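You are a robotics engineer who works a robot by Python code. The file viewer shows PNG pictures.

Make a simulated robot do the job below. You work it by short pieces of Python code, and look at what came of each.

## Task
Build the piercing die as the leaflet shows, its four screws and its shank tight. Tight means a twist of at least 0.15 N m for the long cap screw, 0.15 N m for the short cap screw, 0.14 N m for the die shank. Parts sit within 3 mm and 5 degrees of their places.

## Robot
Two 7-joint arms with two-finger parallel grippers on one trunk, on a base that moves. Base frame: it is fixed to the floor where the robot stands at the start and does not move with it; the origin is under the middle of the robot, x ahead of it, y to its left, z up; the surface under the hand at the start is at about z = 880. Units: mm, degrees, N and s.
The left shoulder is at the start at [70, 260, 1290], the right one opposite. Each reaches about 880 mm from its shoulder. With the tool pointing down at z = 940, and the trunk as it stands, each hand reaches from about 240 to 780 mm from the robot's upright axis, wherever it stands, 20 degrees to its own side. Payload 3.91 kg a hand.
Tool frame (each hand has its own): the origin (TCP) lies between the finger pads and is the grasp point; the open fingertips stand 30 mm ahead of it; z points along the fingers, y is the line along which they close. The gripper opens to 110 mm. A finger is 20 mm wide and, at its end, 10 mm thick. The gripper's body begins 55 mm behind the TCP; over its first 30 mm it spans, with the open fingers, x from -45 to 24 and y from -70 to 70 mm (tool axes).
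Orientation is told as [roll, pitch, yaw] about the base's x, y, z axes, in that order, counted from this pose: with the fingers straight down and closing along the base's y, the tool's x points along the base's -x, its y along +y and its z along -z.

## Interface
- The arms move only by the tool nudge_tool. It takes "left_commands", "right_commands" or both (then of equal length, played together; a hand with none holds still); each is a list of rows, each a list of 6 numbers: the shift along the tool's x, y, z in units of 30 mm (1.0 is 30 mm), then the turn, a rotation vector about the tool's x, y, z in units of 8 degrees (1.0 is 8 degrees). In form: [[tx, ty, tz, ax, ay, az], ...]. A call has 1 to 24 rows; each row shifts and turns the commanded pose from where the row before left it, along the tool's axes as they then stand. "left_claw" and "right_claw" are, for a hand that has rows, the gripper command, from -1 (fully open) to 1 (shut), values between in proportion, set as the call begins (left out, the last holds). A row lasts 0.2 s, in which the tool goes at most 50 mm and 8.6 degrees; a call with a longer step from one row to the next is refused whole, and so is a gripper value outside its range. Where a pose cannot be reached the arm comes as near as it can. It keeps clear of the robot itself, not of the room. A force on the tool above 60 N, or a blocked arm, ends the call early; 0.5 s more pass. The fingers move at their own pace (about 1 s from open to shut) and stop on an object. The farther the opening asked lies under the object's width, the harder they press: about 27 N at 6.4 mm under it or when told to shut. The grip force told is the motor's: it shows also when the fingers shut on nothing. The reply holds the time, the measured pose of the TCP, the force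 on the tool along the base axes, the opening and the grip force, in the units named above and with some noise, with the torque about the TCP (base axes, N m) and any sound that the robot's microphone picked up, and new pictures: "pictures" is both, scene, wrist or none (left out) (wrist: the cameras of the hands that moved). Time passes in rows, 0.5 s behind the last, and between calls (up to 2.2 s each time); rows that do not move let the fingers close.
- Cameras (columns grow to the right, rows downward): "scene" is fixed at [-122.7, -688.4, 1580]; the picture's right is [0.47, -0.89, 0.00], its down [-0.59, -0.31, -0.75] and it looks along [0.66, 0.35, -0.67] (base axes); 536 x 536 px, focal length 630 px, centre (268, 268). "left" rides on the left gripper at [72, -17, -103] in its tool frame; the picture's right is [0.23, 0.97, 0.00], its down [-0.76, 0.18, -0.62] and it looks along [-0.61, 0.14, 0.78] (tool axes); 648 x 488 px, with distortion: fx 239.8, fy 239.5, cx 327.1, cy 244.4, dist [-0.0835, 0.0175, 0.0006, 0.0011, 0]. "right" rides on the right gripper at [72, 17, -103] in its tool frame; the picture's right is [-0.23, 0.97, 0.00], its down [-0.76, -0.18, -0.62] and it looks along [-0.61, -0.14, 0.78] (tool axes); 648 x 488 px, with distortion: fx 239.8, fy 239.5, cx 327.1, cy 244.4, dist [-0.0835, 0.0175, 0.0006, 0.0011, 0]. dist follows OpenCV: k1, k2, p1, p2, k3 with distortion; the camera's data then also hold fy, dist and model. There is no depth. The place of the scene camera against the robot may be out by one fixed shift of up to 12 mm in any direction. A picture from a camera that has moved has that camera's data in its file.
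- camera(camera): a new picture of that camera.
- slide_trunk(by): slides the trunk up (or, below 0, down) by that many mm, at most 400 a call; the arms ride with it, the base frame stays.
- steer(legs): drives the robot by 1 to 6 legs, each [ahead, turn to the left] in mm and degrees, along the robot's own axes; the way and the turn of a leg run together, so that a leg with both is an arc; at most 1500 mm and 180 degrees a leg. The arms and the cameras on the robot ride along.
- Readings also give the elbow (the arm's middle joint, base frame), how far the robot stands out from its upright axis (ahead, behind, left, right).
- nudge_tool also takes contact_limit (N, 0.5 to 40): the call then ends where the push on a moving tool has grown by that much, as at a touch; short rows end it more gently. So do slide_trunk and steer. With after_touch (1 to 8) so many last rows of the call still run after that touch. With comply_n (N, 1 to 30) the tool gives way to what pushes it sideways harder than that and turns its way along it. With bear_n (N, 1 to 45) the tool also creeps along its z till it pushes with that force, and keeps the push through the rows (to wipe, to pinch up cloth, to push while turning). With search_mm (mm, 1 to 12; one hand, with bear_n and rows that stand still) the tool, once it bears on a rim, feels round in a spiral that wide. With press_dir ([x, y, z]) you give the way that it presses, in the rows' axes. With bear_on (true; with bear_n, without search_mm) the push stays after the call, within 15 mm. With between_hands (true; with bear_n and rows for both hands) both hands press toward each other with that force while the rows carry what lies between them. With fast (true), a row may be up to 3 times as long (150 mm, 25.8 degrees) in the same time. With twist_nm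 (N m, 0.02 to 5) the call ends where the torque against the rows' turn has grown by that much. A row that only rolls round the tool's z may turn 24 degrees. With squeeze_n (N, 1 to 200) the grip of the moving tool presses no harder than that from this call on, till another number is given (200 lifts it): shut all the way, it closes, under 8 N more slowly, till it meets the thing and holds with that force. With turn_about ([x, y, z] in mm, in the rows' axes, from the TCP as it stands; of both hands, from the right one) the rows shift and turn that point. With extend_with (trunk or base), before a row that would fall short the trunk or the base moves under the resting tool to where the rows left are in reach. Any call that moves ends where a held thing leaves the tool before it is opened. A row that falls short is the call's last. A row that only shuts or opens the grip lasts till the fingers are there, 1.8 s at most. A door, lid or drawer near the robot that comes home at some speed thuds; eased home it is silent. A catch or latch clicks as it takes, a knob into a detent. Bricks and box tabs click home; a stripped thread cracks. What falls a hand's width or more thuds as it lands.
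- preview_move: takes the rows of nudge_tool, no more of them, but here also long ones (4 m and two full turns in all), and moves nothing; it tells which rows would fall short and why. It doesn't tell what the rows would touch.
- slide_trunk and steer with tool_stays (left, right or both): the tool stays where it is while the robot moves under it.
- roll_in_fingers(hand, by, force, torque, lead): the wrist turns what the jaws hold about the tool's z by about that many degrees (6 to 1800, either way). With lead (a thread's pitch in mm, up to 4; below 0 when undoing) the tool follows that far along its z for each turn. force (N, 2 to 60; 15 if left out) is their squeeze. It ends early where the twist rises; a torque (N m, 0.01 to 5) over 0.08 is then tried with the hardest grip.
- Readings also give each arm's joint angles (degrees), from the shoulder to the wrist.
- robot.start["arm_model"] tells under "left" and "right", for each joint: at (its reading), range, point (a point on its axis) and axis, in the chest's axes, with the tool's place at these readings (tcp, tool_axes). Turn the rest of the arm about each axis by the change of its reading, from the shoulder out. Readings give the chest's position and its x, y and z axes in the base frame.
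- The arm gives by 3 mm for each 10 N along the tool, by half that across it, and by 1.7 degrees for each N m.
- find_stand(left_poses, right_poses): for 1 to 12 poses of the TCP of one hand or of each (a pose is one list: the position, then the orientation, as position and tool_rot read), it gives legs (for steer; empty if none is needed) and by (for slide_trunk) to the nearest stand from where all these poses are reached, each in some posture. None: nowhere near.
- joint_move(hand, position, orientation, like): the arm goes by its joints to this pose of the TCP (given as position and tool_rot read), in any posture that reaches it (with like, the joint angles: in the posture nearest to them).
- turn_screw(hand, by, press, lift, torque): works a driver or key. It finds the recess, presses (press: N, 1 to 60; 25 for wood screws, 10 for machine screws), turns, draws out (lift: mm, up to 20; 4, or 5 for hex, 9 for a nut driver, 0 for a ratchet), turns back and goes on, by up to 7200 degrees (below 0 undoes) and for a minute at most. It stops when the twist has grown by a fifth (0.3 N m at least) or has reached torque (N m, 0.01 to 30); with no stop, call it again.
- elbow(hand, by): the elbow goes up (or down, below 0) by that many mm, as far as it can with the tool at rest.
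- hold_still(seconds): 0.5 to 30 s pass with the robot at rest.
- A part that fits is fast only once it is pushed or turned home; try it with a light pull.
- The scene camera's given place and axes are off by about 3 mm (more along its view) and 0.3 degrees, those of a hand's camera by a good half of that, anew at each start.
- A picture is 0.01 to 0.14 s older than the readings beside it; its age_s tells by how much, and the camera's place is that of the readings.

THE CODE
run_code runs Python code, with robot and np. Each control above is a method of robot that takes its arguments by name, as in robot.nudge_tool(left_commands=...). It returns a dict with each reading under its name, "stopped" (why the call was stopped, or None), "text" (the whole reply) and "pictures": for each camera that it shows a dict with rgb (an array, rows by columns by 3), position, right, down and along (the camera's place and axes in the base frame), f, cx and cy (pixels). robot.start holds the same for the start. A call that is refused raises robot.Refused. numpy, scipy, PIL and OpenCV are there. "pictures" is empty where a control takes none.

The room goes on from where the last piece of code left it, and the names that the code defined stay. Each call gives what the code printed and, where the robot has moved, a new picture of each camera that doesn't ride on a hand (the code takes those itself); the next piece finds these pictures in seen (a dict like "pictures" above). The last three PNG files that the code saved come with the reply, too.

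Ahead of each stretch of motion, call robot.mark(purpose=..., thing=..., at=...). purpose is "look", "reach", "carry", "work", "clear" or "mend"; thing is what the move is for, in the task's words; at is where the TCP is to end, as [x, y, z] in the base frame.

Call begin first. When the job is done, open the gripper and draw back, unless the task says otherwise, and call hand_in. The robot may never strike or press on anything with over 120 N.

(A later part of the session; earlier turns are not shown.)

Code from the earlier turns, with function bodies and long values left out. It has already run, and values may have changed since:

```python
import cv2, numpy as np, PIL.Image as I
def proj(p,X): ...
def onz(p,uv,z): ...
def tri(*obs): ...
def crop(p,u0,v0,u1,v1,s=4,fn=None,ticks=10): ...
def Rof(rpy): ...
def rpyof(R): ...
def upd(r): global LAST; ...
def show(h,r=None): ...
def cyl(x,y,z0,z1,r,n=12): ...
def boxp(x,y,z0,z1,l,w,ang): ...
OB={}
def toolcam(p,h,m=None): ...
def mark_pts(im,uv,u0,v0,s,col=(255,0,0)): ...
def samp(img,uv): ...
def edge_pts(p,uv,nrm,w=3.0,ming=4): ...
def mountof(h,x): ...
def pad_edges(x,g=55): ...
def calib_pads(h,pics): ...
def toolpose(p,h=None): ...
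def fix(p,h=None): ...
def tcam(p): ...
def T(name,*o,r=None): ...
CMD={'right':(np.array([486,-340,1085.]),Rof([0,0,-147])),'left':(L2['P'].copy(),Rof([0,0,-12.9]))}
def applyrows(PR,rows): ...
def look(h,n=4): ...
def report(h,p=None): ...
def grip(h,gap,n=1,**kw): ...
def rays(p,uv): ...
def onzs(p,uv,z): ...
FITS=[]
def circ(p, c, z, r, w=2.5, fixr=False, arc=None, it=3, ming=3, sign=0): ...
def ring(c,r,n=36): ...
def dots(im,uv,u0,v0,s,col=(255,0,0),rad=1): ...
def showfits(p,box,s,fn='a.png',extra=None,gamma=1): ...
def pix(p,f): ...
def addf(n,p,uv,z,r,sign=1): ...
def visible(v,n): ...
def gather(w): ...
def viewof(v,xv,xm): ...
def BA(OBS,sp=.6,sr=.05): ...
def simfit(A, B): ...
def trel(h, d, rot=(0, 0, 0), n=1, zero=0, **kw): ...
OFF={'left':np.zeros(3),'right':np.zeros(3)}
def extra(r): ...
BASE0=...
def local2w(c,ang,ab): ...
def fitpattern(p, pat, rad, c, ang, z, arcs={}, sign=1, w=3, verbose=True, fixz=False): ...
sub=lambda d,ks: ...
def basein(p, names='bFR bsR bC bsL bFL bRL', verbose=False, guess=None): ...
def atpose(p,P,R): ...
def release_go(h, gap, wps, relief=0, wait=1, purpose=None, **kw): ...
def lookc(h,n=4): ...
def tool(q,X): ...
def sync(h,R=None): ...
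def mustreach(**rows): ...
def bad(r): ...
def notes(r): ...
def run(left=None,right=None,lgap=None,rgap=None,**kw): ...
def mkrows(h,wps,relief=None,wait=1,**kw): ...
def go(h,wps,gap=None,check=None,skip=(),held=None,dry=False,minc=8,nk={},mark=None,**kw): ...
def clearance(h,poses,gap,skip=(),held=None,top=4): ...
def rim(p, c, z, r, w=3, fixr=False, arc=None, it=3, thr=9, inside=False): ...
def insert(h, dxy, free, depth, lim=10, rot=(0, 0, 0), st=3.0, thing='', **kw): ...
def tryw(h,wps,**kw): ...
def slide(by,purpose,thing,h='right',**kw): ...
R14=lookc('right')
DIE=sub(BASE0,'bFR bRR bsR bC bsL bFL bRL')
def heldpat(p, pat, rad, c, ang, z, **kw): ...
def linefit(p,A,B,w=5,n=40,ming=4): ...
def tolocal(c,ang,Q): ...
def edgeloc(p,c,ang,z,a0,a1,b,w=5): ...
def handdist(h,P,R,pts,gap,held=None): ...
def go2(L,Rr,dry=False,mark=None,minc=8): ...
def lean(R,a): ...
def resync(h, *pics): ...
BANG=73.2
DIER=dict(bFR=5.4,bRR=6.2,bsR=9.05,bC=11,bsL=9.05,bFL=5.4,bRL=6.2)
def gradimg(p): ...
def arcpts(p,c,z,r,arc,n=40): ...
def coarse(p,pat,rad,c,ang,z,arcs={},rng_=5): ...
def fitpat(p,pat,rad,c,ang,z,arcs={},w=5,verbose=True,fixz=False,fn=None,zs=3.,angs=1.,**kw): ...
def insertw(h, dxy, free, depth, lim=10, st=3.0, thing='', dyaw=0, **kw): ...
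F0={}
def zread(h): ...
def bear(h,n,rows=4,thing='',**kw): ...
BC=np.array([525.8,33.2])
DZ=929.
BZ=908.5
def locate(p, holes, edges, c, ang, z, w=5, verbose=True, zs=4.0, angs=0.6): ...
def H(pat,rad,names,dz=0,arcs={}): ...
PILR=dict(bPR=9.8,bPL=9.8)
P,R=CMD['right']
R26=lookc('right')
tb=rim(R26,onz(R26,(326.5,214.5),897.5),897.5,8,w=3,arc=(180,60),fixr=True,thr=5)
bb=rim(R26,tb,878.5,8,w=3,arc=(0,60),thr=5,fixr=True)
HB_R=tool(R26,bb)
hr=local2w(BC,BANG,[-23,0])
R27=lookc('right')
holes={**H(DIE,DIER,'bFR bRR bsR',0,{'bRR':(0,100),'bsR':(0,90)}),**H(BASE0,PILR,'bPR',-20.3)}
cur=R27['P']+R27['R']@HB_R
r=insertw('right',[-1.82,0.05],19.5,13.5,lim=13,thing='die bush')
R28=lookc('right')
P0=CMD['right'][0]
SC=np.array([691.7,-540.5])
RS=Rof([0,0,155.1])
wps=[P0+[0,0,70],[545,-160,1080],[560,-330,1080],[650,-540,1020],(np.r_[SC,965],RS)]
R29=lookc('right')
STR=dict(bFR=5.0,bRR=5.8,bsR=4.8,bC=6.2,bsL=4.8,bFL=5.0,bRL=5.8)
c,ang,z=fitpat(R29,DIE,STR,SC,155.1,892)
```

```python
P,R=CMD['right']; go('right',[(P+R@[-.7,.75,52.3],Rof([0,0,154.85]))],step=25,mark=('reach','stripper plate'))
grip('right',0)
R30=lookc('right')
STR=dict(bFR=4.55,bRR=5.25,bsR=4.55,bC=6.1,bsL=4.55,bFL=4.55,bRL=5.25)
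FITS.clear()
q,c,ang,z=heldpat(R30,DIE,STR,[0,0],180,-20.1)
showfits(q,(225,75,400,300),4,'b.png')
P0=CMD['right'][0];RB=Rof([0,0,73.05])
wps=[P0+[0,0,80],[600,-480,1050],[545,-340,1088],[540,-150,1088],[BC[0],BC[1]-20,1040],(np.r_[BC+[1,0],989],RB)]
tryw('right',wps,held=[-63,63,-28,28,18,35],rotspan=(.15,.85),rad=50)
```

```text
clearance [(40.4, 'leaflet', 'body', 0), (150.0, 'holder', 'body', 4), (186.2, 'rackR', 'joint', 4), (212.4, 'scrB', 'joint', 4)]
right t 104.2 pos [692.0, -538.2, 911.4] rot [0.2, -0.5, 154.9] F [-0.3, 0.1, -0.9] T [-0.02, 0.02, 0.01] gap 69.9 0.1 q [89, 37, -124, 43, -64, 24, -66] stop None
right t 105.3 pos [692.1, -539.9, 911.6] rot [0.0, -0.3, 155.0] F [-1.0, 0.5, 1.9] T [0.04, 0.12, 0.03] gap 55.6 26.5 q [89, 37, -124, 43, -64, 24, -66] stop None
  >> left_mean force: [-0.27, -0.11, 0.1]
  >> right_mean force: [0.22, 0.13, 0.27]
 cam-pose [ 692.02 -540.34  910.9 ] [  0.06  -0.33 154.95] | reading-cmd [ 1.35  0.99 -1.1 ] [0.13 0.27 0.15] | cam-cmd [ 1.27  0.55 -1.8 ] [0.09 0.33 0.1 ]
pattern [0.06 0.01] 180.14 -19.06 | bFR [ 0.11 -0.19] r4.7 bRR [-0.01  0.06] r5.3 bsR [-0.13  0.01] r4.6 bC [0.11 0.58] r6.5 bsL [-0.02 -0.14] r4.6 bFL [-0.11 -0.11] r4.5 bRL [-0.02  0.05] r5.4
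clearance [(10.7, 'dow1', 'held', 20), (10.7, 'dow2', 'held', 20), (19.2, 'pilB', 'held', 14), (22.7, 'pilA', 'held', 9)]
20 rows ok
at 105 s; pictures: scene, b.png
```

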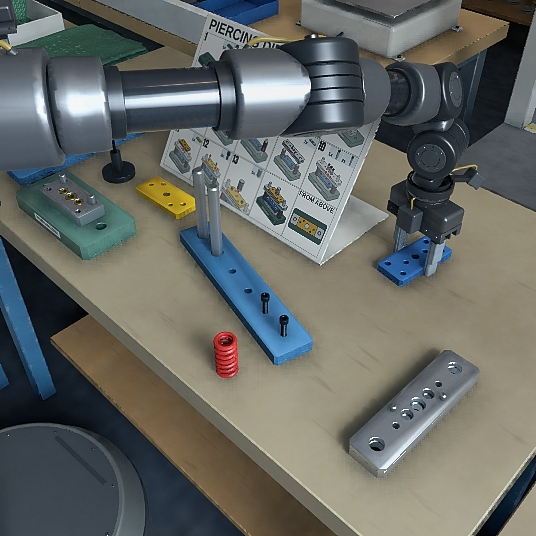

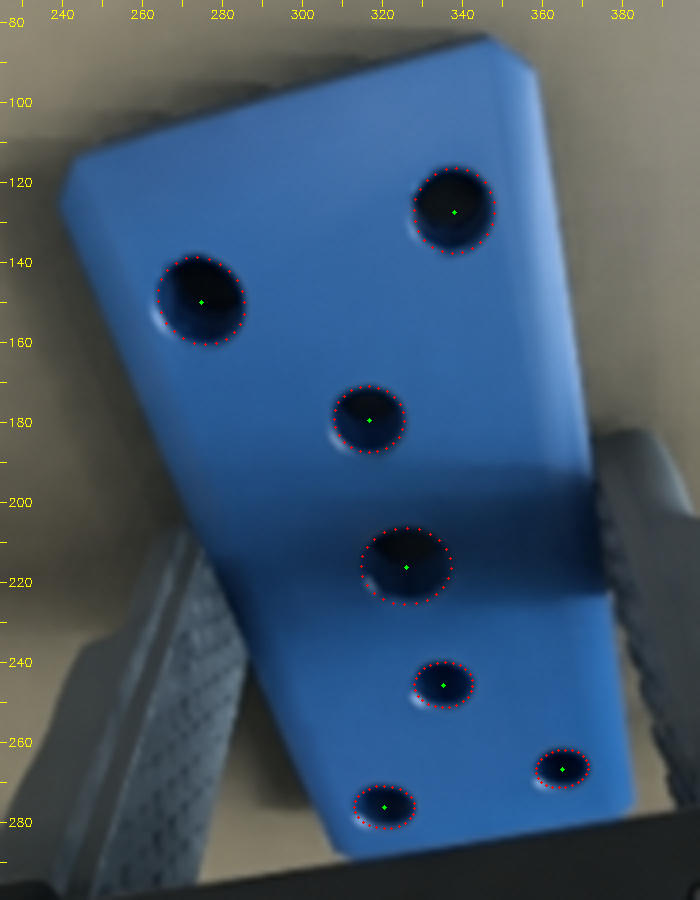

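```python
go('right',wps,held=[-63,63,-28,28,18,35],rotspan=(.15,.85),rad=50,step=40,mark=('carry','stripper plate'))
R31=lookc('right')
FITS.clear()
q,hc,hang,hz=heldpat(R31,DIE,STR,[0,0],180,-19.1)
c,ang,z=locate(R31,H(BASE0,PILR,'bPR',0),[(-95,-50,55,-.7),(-95,-20,-55,-.7)],BC+[1,0],BANG,BZ)
showfits(R31,(180,0,440,300),3)
def held_world(p,hc,hang,depth):
    X=p['P']+p['R']@[hc[0],-hc[1],depth]; d=p['R']@[np.cos(np.radians(hang)),-np.sin(np.radians(hang)),0]; return X,np.degrees(np.arctan2(d[1],d[0]))
cur,cang=held_world(R31,hc,hang,33);print(cur,cang,c-cur[:2],ang-cang,cur[2]-z)
```

```text
clearance [(10.7, 'dow1', 'held', 21), (10.7, 'dow2', 'held', 21), (18.8, 'pilB', 'held', 14), (22.8, 'pilA', 'held', 9)]
right t 110.6 pos [527.5, 36.0, 989.4] rot [0.4, 0.0, 73.2] F [-0.1, -0.3, -5.7] T [-0.01, -0.04, 0.03] gap 55.6 26.8 q [104, -8, -110, 125, -64, 0, 134] stop None
 cam-pose [526.43  33.76 988.2 ] [ 0.31 -0.08 73.08] | reading-cmd [0.7 2.8 0.4] [0.12 0.38 0.15] | cam-cmd [-0.37  0.56 -0.8 ] [0.16 0.28 0.03]
pattern [0.75 0.18] 180.16 -18.72 | bFR [-0.06  0.03] r4.7 bRR [ 0.03 -0.19] r5.5 bsR [-0.01  0.08] r4.7 bC [ 0.15 -0.01] r6.2 bsL [-0.02 -0.01] r4.5 bFL [-0.03  0.06] r4.3 bRL [ 0.05 -0.02] r5.3
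located [525.61  31.75] 73.22 907.91 | bPR [ 0.   -0.03] r9.4 | edges [0.0, -0.06]
[526.56  32.51 955.5 ] 73.3013495116045 [-0.95 -0.76] -0.08624489443711525 47.59353312042845
at 111 s; pictures: scene, a.png
```

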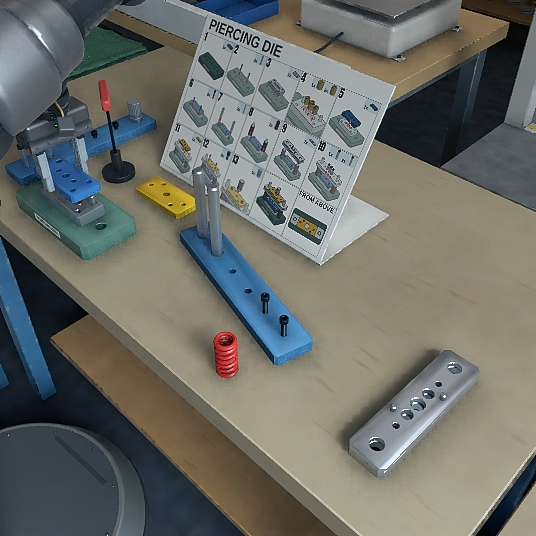

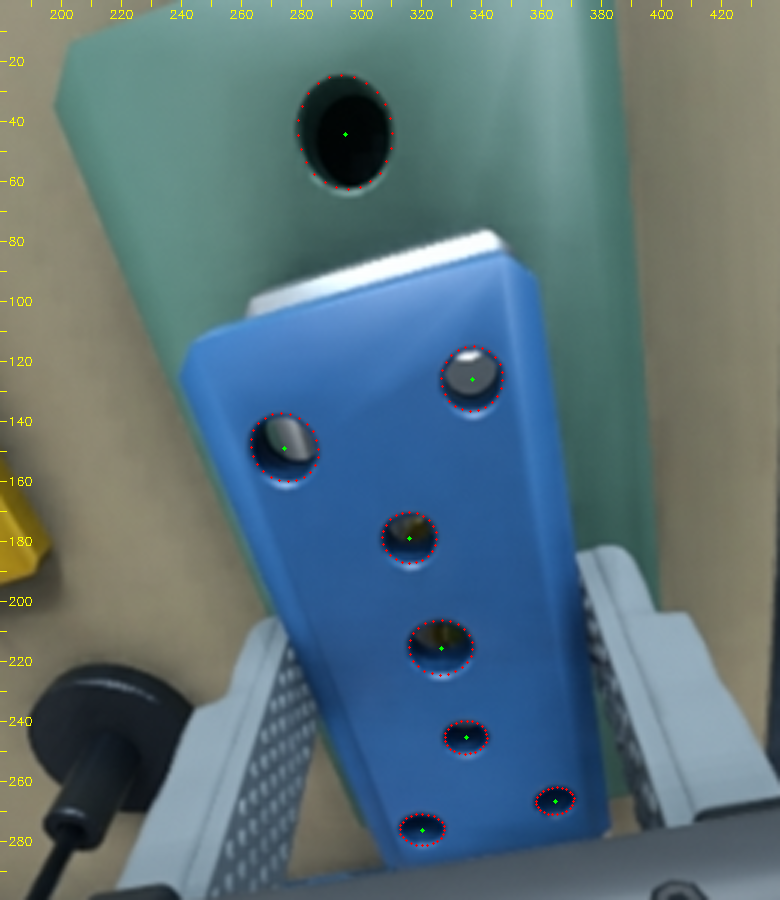

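```python
F0['right']=-5.7
r=insertw('right',[-.95,-.76],7,23,lim=12,thing='stripper plate',dyaw=-.08)
R32=lookc('right')
FITS.clear()
q,hc,hang,hz=heldpat(R32,sub(DIE,'bFR bsR bC bsL bFL'),STR,[0,0],180,-19.1)
c,ang,z=locate(q,H(BASE0,PILR,'bPR',0),[(-95,-50,55,-.7),(-95,-20,-55,-.7)],hc,hang,-53.5)
showfits(q,(180,0,440,300),3)
```

```text
right t 112.8 pos [524.9, 33.5, 960.3] rot [0.1, -0.2, 73.1] F [1.5, 2.4, 0.6] T [0.18, -0.18, 0.07] gap 55.6 27.1 q [101, -8, -113, 124, -64, -4, 132] stop None
went down 28.7 of 30
 cam-pose [523.37  32.14 959.94] [ 0.07 -0.13 73.26] | reading-cmd [-0.95  1.06  1.3 ] [0.22 0.04 0.13] | cam-cmd [-2.48 -0.3   0.94] [0.14 0.03 0.29]
pattern [0.7  0.19] 180.17 -18.66 | bFR [-0.02 -0.  ] r4.6 bsR [-0.02  0.01] r4.6 bC [0.81 0.13] r6.7 bsL [-0.   -0.01] r4.5 bFL [-0.13  0.05] r4.3
located [-0.67  0.41] 180.01 -52.12 | bPR [-0.    0.01] r10.0 | edges [-0.0, 0.02]
at 113 s; pictures: scene, a.png
```

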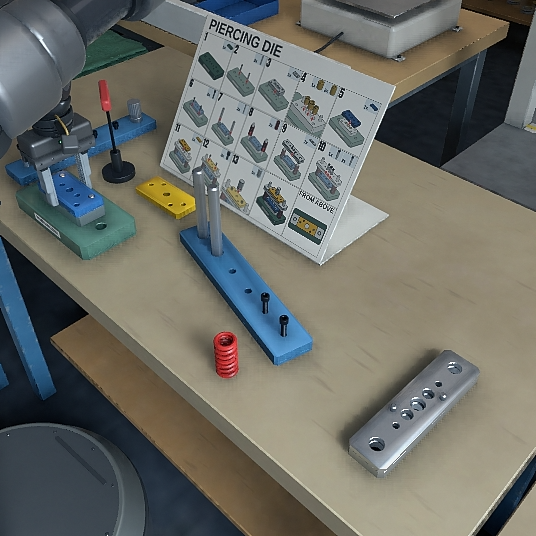

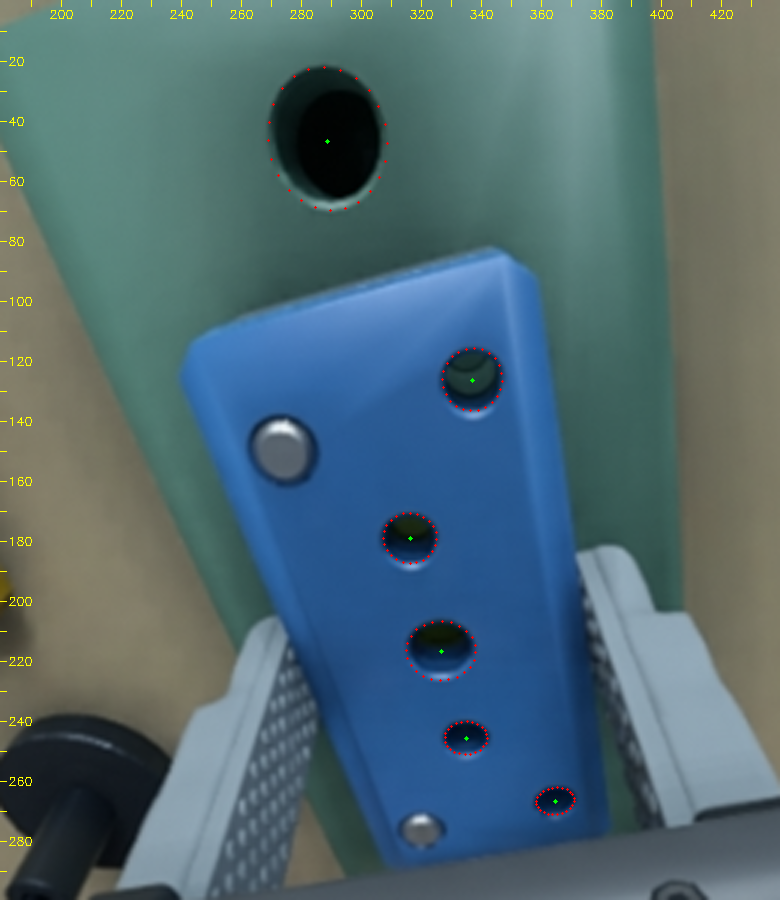

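```python
robot.mark(purpose='clear',thing='stripper plate',at=CMD['right'][0].round(1).tolist())
grip('right',66)
slide(100,'clear','stripper plate')
R33=lookc('right')
FITS.clear()
SZ=942.3
holes={**H(DIE,STR,'bFR bsR bC bsL bFL',-.5),**H(BASE0,PILR,'bPR',-34)}
c,ang,z=locate(R33,holes,[(-95,30,55,-34.7),(-95,30,-55,-34.7)],BC,BANG,SZ)
showfits(R33,(200,0,440,260),4,'b.png')
SB=np.array([460.5,-383.2]);SA=np.array([432.3,-428.4]);RSc=Rof([0,0,163])
OB['scrA']=cyl(*SA,895,931,6.5);OB['scrB']=cyl(*SB,895,931,6.5)
OB['dow1']=boxp(*BC,908,944,124,56,BANG);del OB['dow2'];OB['stack']=OB.pop('dow1')
go('right',[[540,-160,1082],[515,-300,1082],[468,-375,1030],(np.r_[SB,992],RSc)],gap=26,check=40,rad=50,rotspan=(0,.95),mark=('reach','long cap screw'))
R34=lookc('right');crop(R34,250,110,410,260,6,'a.png')
```

```text
right t 113.8 pos [525.3, 34.1, 961.5] rot [0.1, -0.2, 73.1] F [0.0, 0.7, 0.0] T [-0.01, 0.01, -0.01] gap 65.9 0.1 q [101, -8, -113, 124, -64, -4, 132] stop None
  >> left_mean force: [0.32, -0.11, -0.05]
  >> right_mean force: [0.24, 0.29, -1.31]
right t 115.7 pos [526.8, 33.5, 1061.1] rot [0.1, -0.1, 73.2] F [-0.1, -1.0, 0.4] T [0.02, 0.0, 0.02] gap 65.9 0.0 q [100, -8, -113, 123, -64, -4, 132] stop None
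left t 115.7 pos [620.6, 250.3, 1190.4] rot [0.2, -0.1, -137.9] F [-0.5, -0.8, 0.3] T [-0.03, 0.03, 0.05] gap 40.0 0.0 q [128, 32, -123, 142, -59, 11, 69] stop None
chest 1277.3 -> 1376.6
 cam-pose [ 525.39   33.26 1060.03] [ 0.1  -0.2  73.22] | reading-cmd [0.95 1.06 2.1 ] [0.12 0.07 0.23] | cam-cmd [-0.46  0.82  1.03] [0.22 0.04 0.25]
located [525.08  31.97] 73.13 940.58 | bFR [-0.11  0.28] r4.5 bsR [-0.22  0.14] r4.6 bC [-0.03  0.01] r6.1 bsL [-0.02 -0.09] r4.5 bFL [ 0.11 -0.09] r4.3 bPR [ 0.45 -0.11] r9.2 | edges [0.0, -0.01]
clearance [(21.4, 'pilA', 'tip', 9), (24.0, 'pilB', 'tip', 7), (33.9, 'scrB', 'tip', 14), (34.6, 'scrA', 'tip', 14)]
right t 119.7 pos [461.3, -381.9, 993.1] rot [-0.1, -0.1, 163.2] F [0.2, 0.4, -0.5] T [0.0, -0.02, 0.0] gap 25.6 0.0 q [93, 67, -123, 124, -63, -16, -33] stop None
 cam-pose [ 459.67 -383.24  992.08] [ -0.01  -0.06 163.17] | reading-cmd [0.8 1.3 1.1] [0.12 0.07 0.2 ] | cam-cmd [-0.83 -0.04  0.08] [0.03 0.05 0.17]
at 120 s; pictures: scene, b.png, a.png
```

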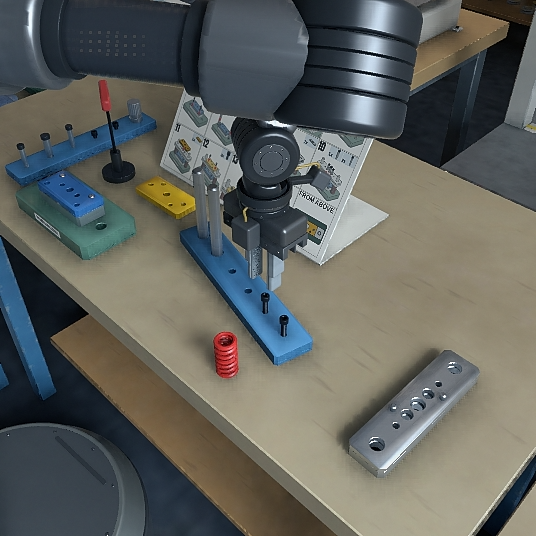

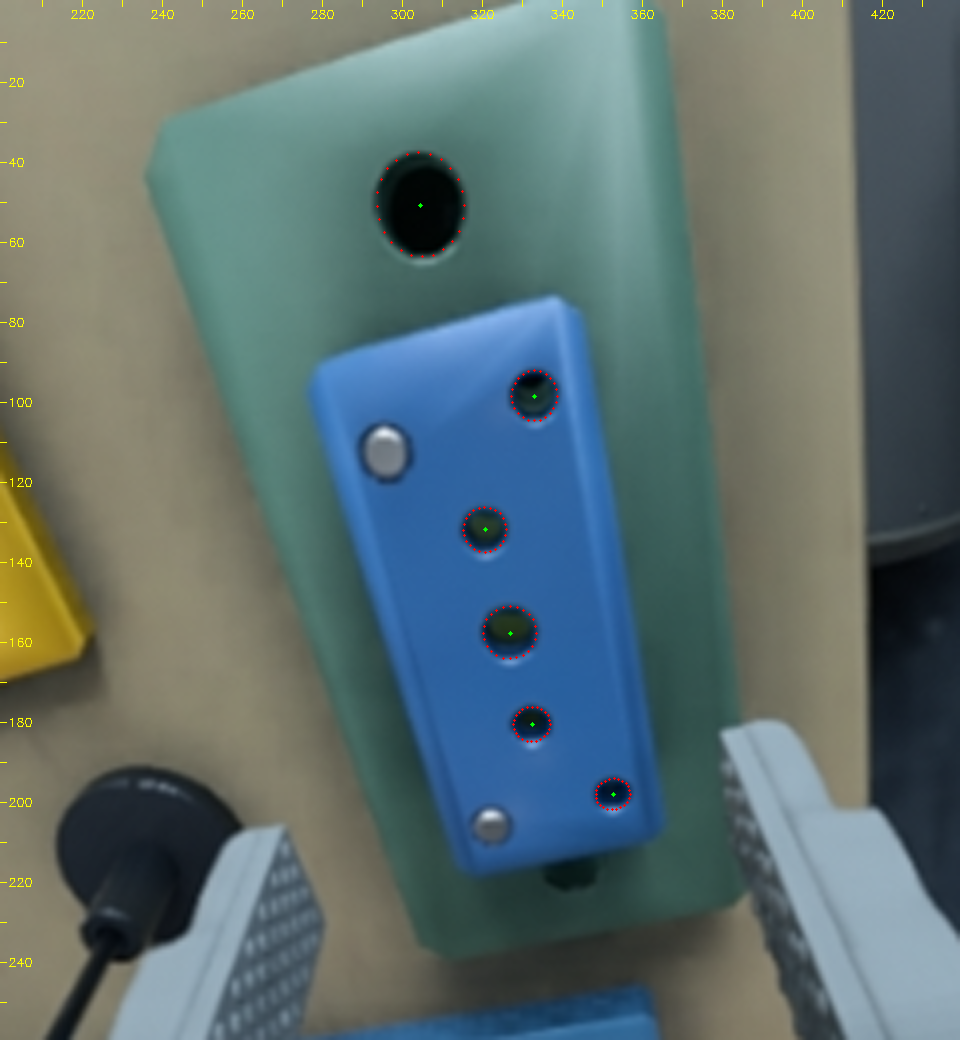

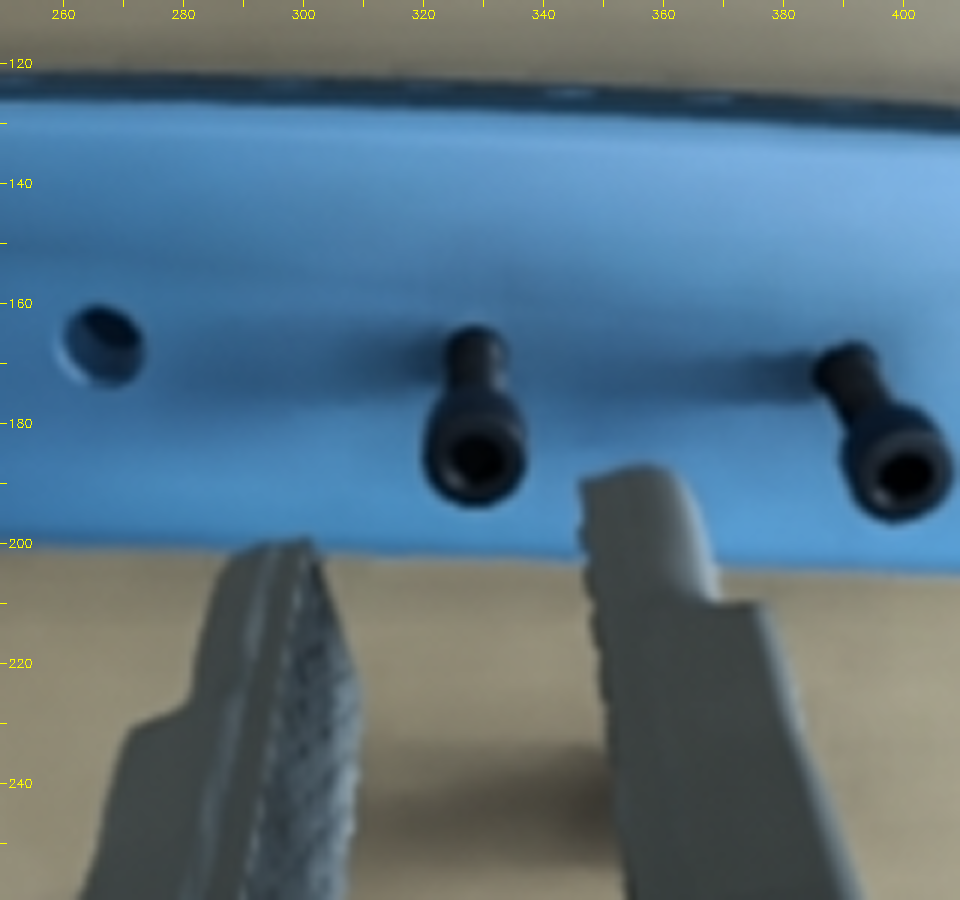

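```python
OFF['right']=np.array([0,0,.3]);R34=atpose(R34,CMD['right'][0]+OFF['right'],R34['R'])
FITS.clear()
hd=circ(R34,onz(R34,(328.5,185.7),930),930,6.5,w=2,arc=(180,100),sign=1);ho=circ(R34,onz(R34,(328.5,169),897),897,4.6,w=2,arc=(0,90),sign=1)
hdA=circ(R34,onz(R34,(398.7,188),930),930,6.5,w=2,arc=(180,100),sign=1);hoA=circ(R34,onz(R34,(390,171.7),897),897,4.6,w=2,arc=(0,90),sign=1)
dh=rim(R34,onz(R34,(266,167.3),897),897,6.3,w=2)
print(hd,ho,hdA,hoA,dh,sep='\n'); print(np.linalg.norm(hd[:2]-hdA[:2]),np.linalg.norm(ho[:2]-hoA[:2]),np.linalg.norm(ho[:2]-dh[:2]))
h14=circ(R14,onz(R14,(176.5,178.5),930),930,6.5,w=2,arc=(180,100),sign=1);print(h14,tri((R14,pix(R14,h14)),(R34,pix(R34,hdA))))
print(tool(R34,hd),tool(R34,ho))
showfits(R34,(250,150,415,205),7,gamma=.6)
```

```text
[ 458.53 -383.57  930.      6.26    0.02   50.  ]
[ 458.55 -384.2   897.      4.7     0.09   50.  ]
[ 430.38 -428.41  930.      6.21    0.08   50.  ]
[ 430.54 -428.47  897.      4.81    0.08   50.  ]
[ 486.32 -339.73  897.      5.82    0.09   60.  ]
52.94376772420415 52.386365784527165 52.422454144589366
[ 433.44 -426.83  930.      6.35    0.01   50.  ] (array([ 432.88, -428.62,  933.01]), [0.76, 0.76])
[-1.7   0.98 62.3 ] [-1.44  1.61 95.3 ]
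at 120 s; pictures: a.png
```

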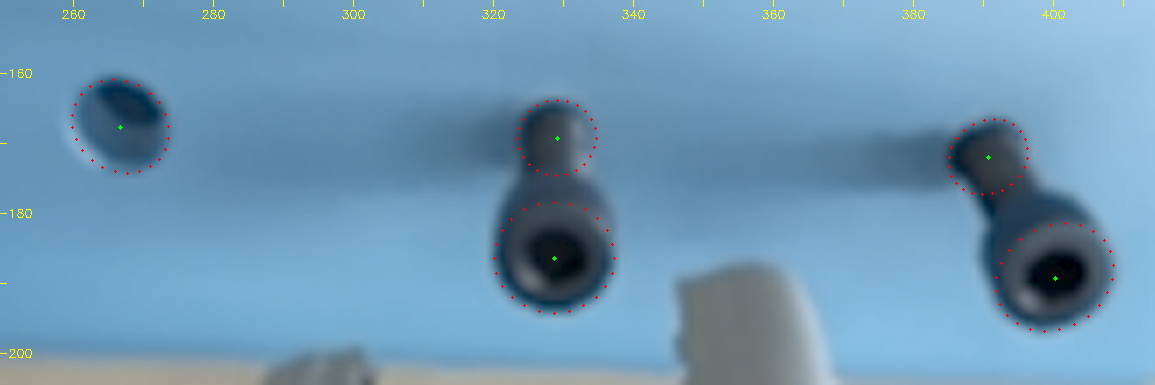

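```python
P,R=CMD['right']; go('right',[(P+R@[-1.5,1.5,38.3],R)],step=20,skip=['scrB'],mark=('reach','long cap screw'))
grip('right',0)
R35=lookc('right');crop(R35,290,160,370,240,10,'b.png')
del OB['scrB']
P0=CMD['right'][0]; hF=local2w(BC,BANG,[-46,-16])
wps=[P0+[0,0,60],[478,-290,1035],[484,-150,1045],[hF[0],hF[1]-20,1045],(np.r_[hF,SZ+18+73],RSc)]
tryw('right',wps,held=[-7,7,-7,7,22,75],rad=40)
```

```text
clearance [(20.9, 'scrA', 'tip', 4), (26.7, 'rackR', 'tip', 4), (76.2, 'spring1', 'box', 4), (81.8, 'pilA', 'body', 1)]
right t 121.0 pos [461.6, -383.7, 953.3] rot [-0.1, -0.1, 163.2] F [-0.6, -0.6, -1.0] T [-0.01, 0.01, 0.0] gap 25.6 0.1 q [86, 66, -124, 120, -57, -18, -37] stop None
right t 121.8 pos [460.1, -381.8, 952.5] rot [-0.1, -0.1, 163.2] F [-0.7, -0.6, -0.1] T [0.0, 0.01, 0.0] gap 11.9 27.0 q [86, 66, -124, 120, -57, -19, -37] stop None
  >> left_mean force: [-0.07, 0.19, 0.27]
  >> right_mean force: [0.27, 0.35, -0.03]
 cam-pose [ 459.58 -382.96  953.98] [ -0.09   0.04 163.19] | reading-cmd [ 1.47  2.4  -1.2 ] [0.12 0.07 0.2 ] | cam-cmd [0.95 1.23 0.28] [ 0.08 -0.07  0.19]
clearance [(-4.3, 'rackR', 'held', 0), (14.3, 'stack', 'held', 12), (27.7, 'scrA', 'tip', 0), (40.0, 'pilA', 'fing', 4)]
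12 rows ok
at 122 s; pictures: scene, b.png
```

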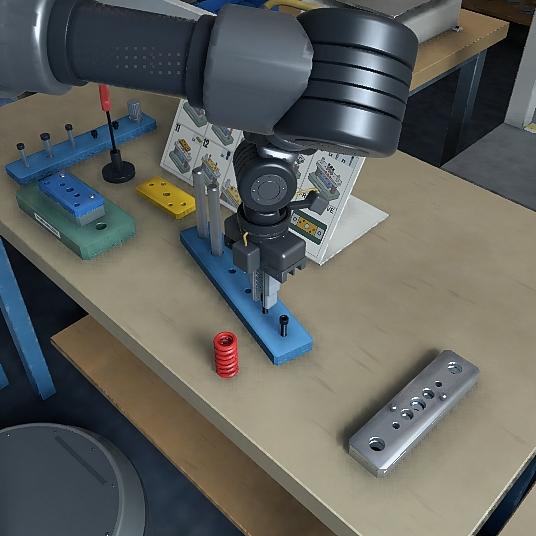

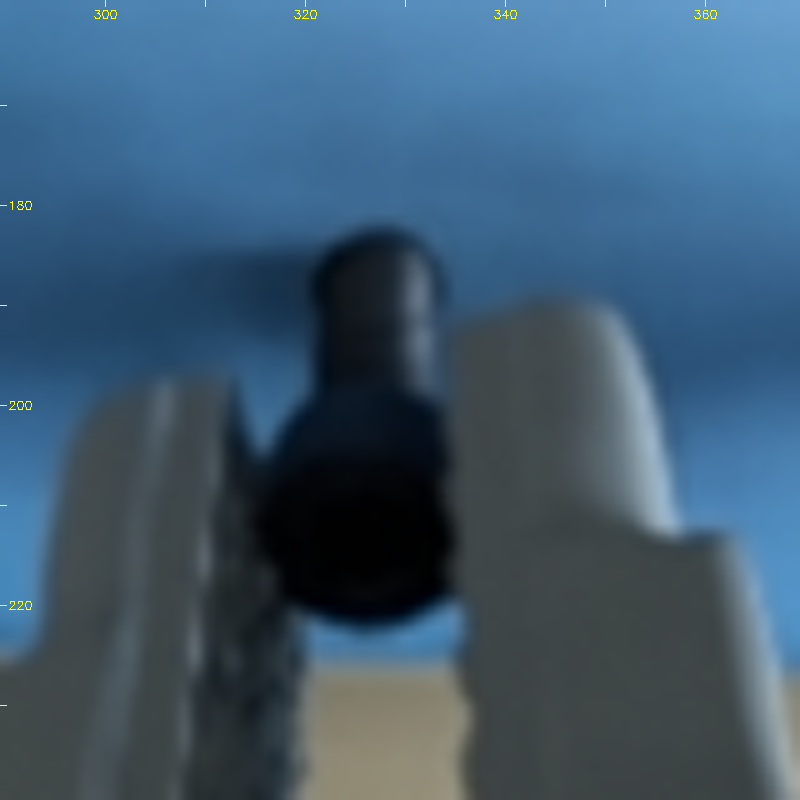

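```python
go('right',wps,held=[-7,7,-7,7,22,75],rad=40,skip=['rackR'],mark=('carry','long cap screw'))
R36=lookc('right')
FITS.clear()
ho=circ(R35,onz(R35,(327.5,188),897),897,4.7,w=2,arc=(0,80),sign=1,fixr=True);print('rack hole',tool(R35,ho))
hd=circ(R35,onz(R35,(326,212.5),930),930,6.3,w=2,arc=(180,55),sign=1,fixr=True);print('head',tool(R35,hd))
crop(R36,150,20,500,280,3,'a.png');crop(R36,290,140,370,240,9,'b.png')
```

```text
clearance [(14.3, 'stack', 'held', 12), (27.7, 'scrA', 'tip', 0), (40.0, 'pilA', 'fing', 4), (64.8, 'pilB', 'fing', 5)]
right t 124.7 pos [498.4, -3.9, 1034.8] rot [-0.1, -0.1, 163.2] F [1.1, 0.5, -0.2] T [0.02, 0.02, -0.02] gap 11.8 26.9 q [94, -3, -114, 130, -69, -12, 44] stop None
 cam-pose [ 497.43   -5.48 1034.4 ] [ -0.06  -0.14 163.06] | reading-cmd [1.21 2.31 1.5 ] [0.12 0.07 0.2 ] | cam-cmd [0.24 0.74 1.1 ] [0.1  0.12 0.06]
rack hole [-0.66  0.49 57.  ]
head [-1.3  -0.67 24.  ]
at 125 s; pictures: scene, a.png, b.png
```

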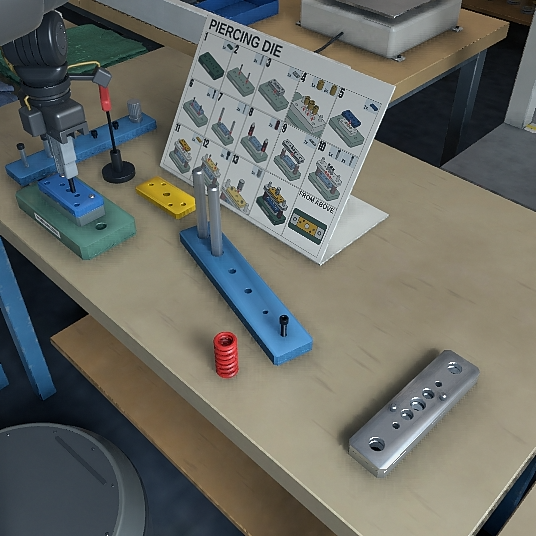

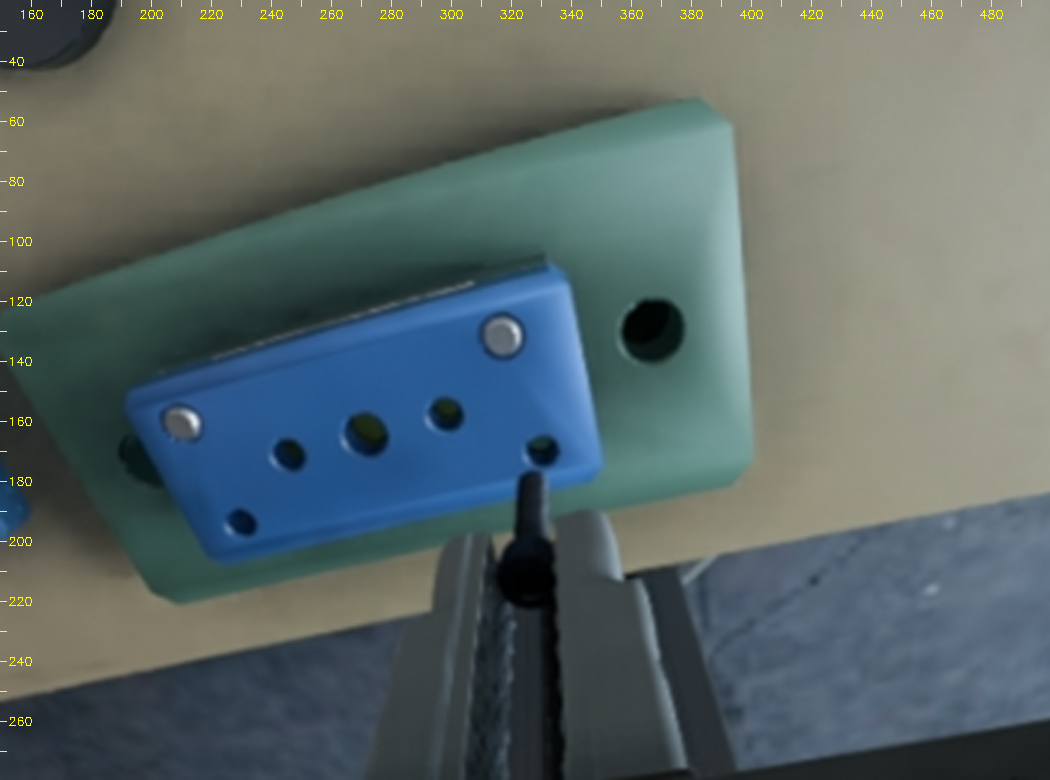

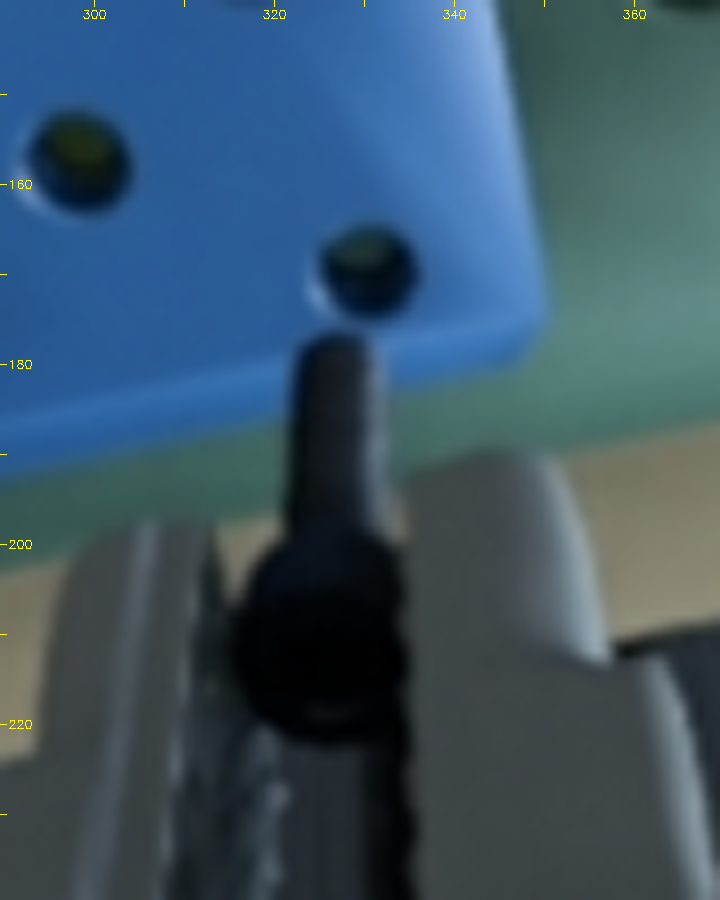

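```python
def tipat(p,uv,depths,r,arc=(0,70),sign=1):
    q=atpose(p,np.zeros(3),np.diag([1.,-1,-1])); out=[]
    for d in depths:
        f=circ(q,onz(q,uv,-d),-d,r,w=2.5,arc=arc,sign=sign,fixr=True); out.append(np.array([f[0],-f[1],d]))
    print('tip',out); return out
FITS.clear()
holes={**H(DIE,STR,'bFR bsR bC bsL bFL',-.5),**H(DIE,dict(bRR=5.9,bRL=5.9),'bRR bRL',0),**H(BASE0,PILR,'bPR',-34)}
c,ang,z=locate(R36,holes,[(-95,90,55,-34.7)],BC,BANG,SZ)
tp=tipat(R36,(327,181),(70,72,74),3.6)
cur=R36['P']+R36['R']@tp[1]; print(cur,local2w(c,ang,[-46,-16])-cur[:2],cur[2]-z)
showfits(R36,(280,110,390,230),8,extra=proj(R36,ring(np.r_[local2w(c,ang,[-46,-16]),z],5.4)))
```

```text
located [523.42  31.23] 73.26 940.96 | bFR [-0.08 -0.09] r4.5 bsR [-0.16  0.09] r4.6 bC [-0.09 -0.04] r6.0 bsL [ 0.11 -0.11] r4.5 bFL [-0.03  0.  ] r4.2 bRR [0.09 0.07] r6.1 bPR [ 0.24 -0.02] r9.2 | edges [0.07]
tip [array([-0.67, -0.07, 70.  ]), array([-1.47, -0.26, 72.  ]), array([-2.27, -0.46, 74.  ])]
[495.74  -5.4  961.6 ] [-0.89 -2.81] 20.64351367222173
at 125 s; pictures: a.png
```

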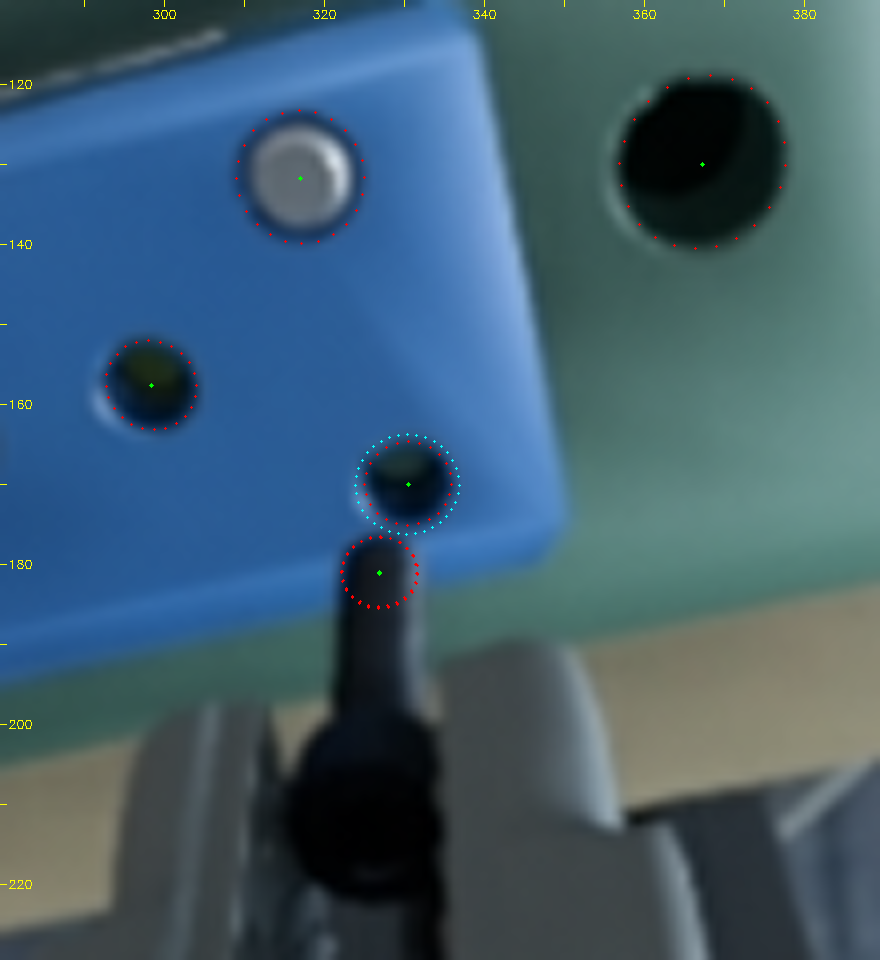

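```python
F0['right']=0
r=insertw('right',[-1.35,-2.3],17,43,lim=7,thing='long cap screw')
R37=lookc('right');crop(R37,270,130,390,270,6,'a.png')
```

```text
right t 129.1 pos [496.8, -6.7, 977.6] rot [-0.1, -0.1, 163.2] F [-0.1, -0.2, 0.5] T [0.03, 0.05, -0.01] gap 11.8 27.1 q [86, -4, -120, 124, -67, -19, 38] stop stopped in row 16 (right hand): the force on the tool changed by as much as was asked; the commanded pose now lies on the row's line, as far along as the tool got
  >> stopped in row 16 (right hand): the force on the tool changed by as much as was asked; the commanded pose now lies on the row's line, as far along as the tool got
went down 57.8 of 60
 cam-pose [496.7   -7.7  975.97] [ -0.05  -0.05 163.19] | reading-cmd [0.96 1.81 2.11] [0.12 0.07 0.2 ] | cam-cmd [0.86 0.82 0.49] [0.06 0.03 0.19]
at 129 s; pictures: scene, a.png
```

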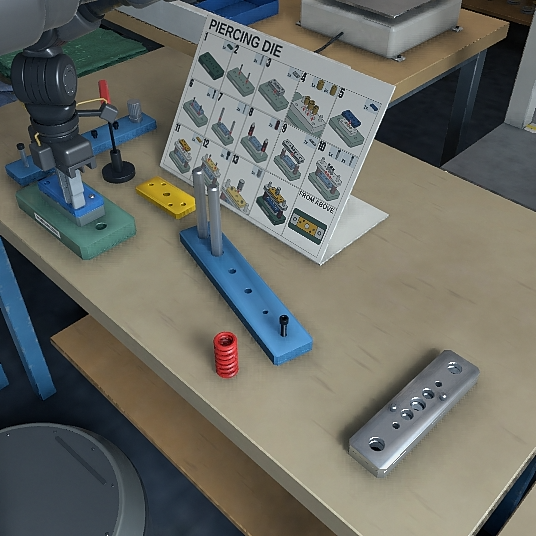

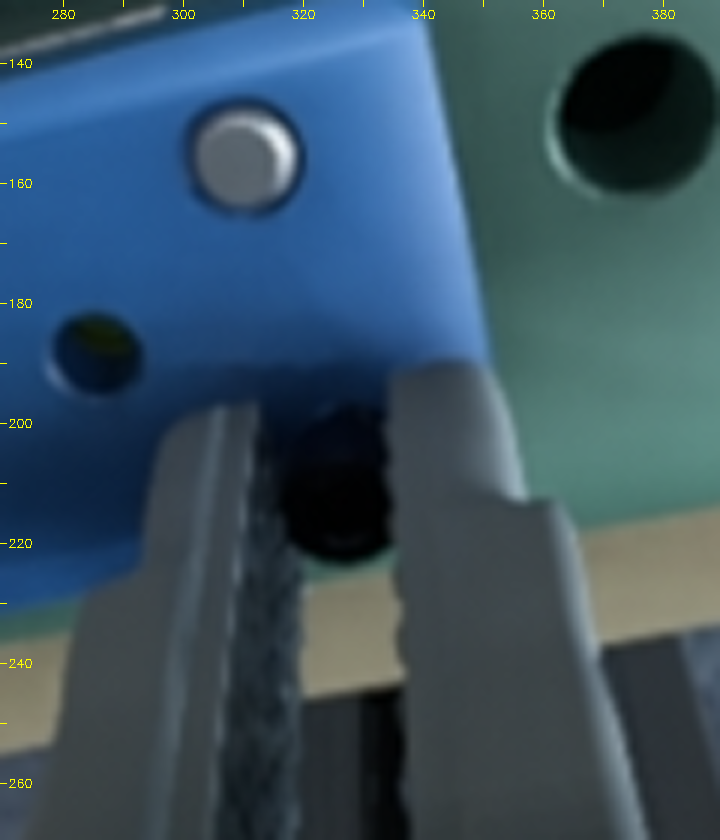

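```python
FITS.clear()
holes={**H(DIE,STR,'bsR bC bsL bFL',-.5),**H(DIE,dict(bRR=6,bRL=6),'bRR',0),**H(BASE0,PILR,'bPR',-34)}
c,ang,z=locate(R37,holes,[(-95,60,55,-34.7)],c,ang,941.3)
print('hole in tool',tool(R37,np.r_[local2w(c,ang,[-46,-16]),z]))
showfits(R37,(180,100,420,270),4,gamma=.6)
```

```text
located [523.53  30.5 ] 73.28 941.33 | bsR [-0.12  0.07] r4.5 bC [-0.05  0.04] r6.0 bsL [0.07 0.  ] r4.5 bFL [ 0.04 -0.12] r4.3 bRR [-0.04 -0.02] r5.9 bPR [ 0.31 -0.33] r9.5 | edges [0.05]
hole in tool [-0.66  0.71 34.46]
at 129 s; pictures: a.png
```

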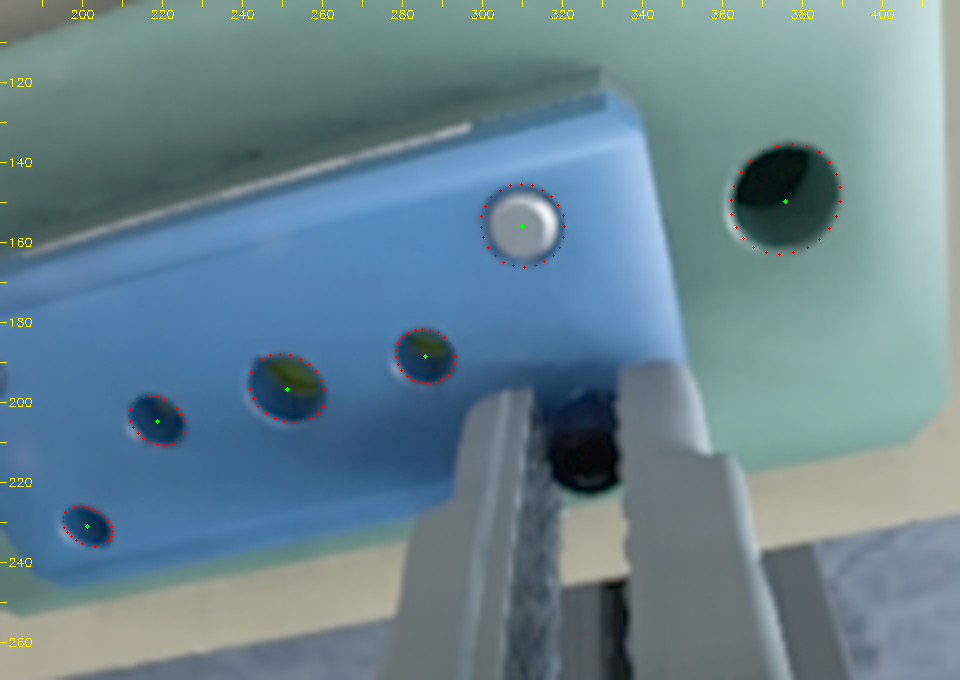

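```python
robot.mark(purpose='work',thing='long cap screw',at=(CMD['right'][0]-[0,0,4]).round(1).tolist())
r=upd(robot.roll_in_fingers(hand='right',by=1260,force=15,lead=1.25))
show('right');notes(r)
R38=look('right');print(R38['P'],rpyof(R38['R']));crop(R38,200,100,450,280,4,'a.png')
```

```text
right t 193.5 pos [496.8, -5.7, 974.0] rot [-0.2, -0.3, 52.5] F [0.7, 0.9, 1.0] T [0.02, -0.01, 0.02] gap 21.2 0.1 q [75, 1, -107, 123, -84, -22, 148] stop None
  >> left_mean force: [0.07, 0.08, -0.01]
  >> right_mean force: [-0.3, 0.15, 0.6]
  >> fingers rolled: 1190.0
  >> strokes: 8
[495.2   -6.38 973.41] [-0.14 -0.14 52.41]
at 194 s; pictures: scene, a.png
```

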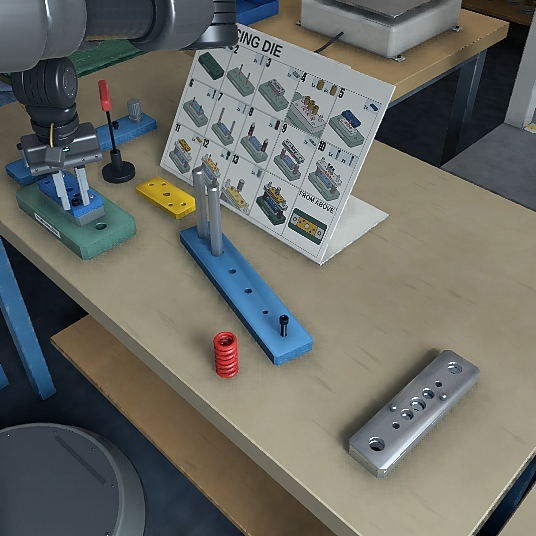

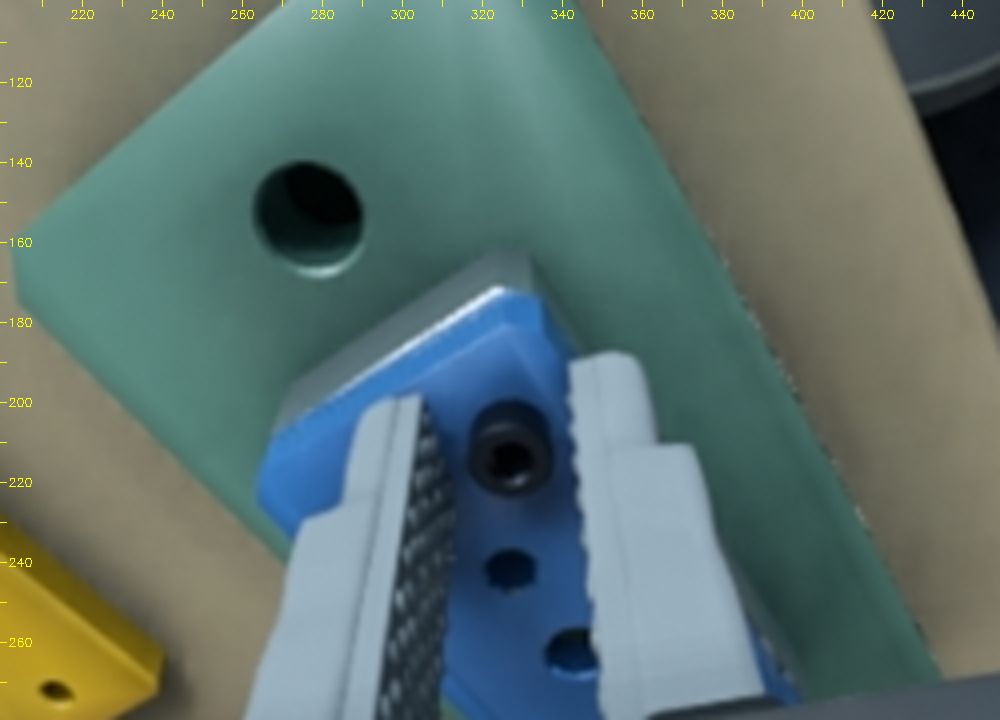

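```python
print(r['text'][-900:]); print(r['stopped'])
sync('right',Rof([0,0,52.3]))
R38=lookc('right')
FITS.clear()
holes={**H(DIE,STR,'bsR',-.5),**H(BASE0,dict(bPR=9.5),'bPR',-34)}
c,ang,z=locate(R38,holes,[(-95,-50,55,-34.7),(-95,0,-55,-34.7)],BC,BANG,942)
hp=local2w(c,ang,[-46,-16]);print('hole in tool',tool(R38,np.r_[hp,z]))
for hh in (7.5,8.5,9.5,10.5):
    f=circ(R38,hp,z+hh,6.3,w=2.5,arc=(180,80),sign=1,fixr=True);print(hh,f[:2]-hp, tool(R38,f))
f=circ(R38,hp,z,6.5,w=2.5,arc=(0,70),sign=1,fixr=True);print('foot',f[:2]-hp,tool(R38,f))
showfits(R38,(300,185,355,255),14,gamma=.6)
```

```text
0.0, -137.9]
left_wrist_force: [0.0, -0.3, 0.2]
left_mean force: [0.07, 0.08, -0.01]
left_wrist_torque: [-0.03, -0.03, -0.01]
left_finger_gap: 40.0
left_finger_force: 0.0
left_joint angles: [127.9, 32.0, -122.7, 142.2, -59.0, 11.2, 69.2]
left_elbow: [650.9, 458.8, 1566.4]
right_position: [496.8, -5.7, 974.0]
right_tool_rot: [-0.2, -0.3, 52.5]
right_wrist_force: [0.7, 0.9, 1.0]
right_mean force: [-0.3, 0.15, 0.6]
right_wrist_torque: [0.02, -0.01, 0.02]
right_finger_gap: 21.2
right_finger_force: 0.1
right_joint angles: [75.4, 1.0, -107.1, 123.2, -83.6, -21.9, 147.7]
right_elbow: [583.8, -220.1, 1273.1]
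trunk travel left (down, up): [-887.0, 53.0]
robot x, y, heading: [212.2, 112.3, -12.8]
stands out: [513.0, 284.0, 516.0, 324.0]
chest position: [213.9, 107.8, 1375.2]
chest axes: [[0.9748, -0.2232, -0.0002], [0.2232, 0.9748, -0.0001], [0.0002, 0.0001, 1.0]]
fingers rolled: 1190.0
strokes: 8
None
 cam-pose [495.2   -6.38 973.41] [-0.14 -0.14 52.41] | reading-cmd [0.8  0.34 0.59] [ 0.12 -0.34  0.2 ] | cam-cmd [-0.8  -0.34  0.01] [ 0.02 -0.19  0.11]
located [525.49  34.81] 73.48 942.41 | bsR [-0.16 -0.34] r4.5 bPR [0.03 0.2 ] r9.9 | edges [-0.01, -0.01]
hole in tool [-1.56  0.03 31.3 ]
7.5 [0.8  0.52] [-2.49 -0.31 23.8 ]
8.5 [0.28 0.08] [-1.83 -0.17 22.8 ]
9.5 [-0.24 -0.35] [-1.17 -0.02 21.8 ]
10.5 [-0.77 -0.79] [-0.51  0.13 20.79]
foot [0.62 0.23] [-2.12 -0.32 31.3 ]
at 194 s; pictures: a.png
```

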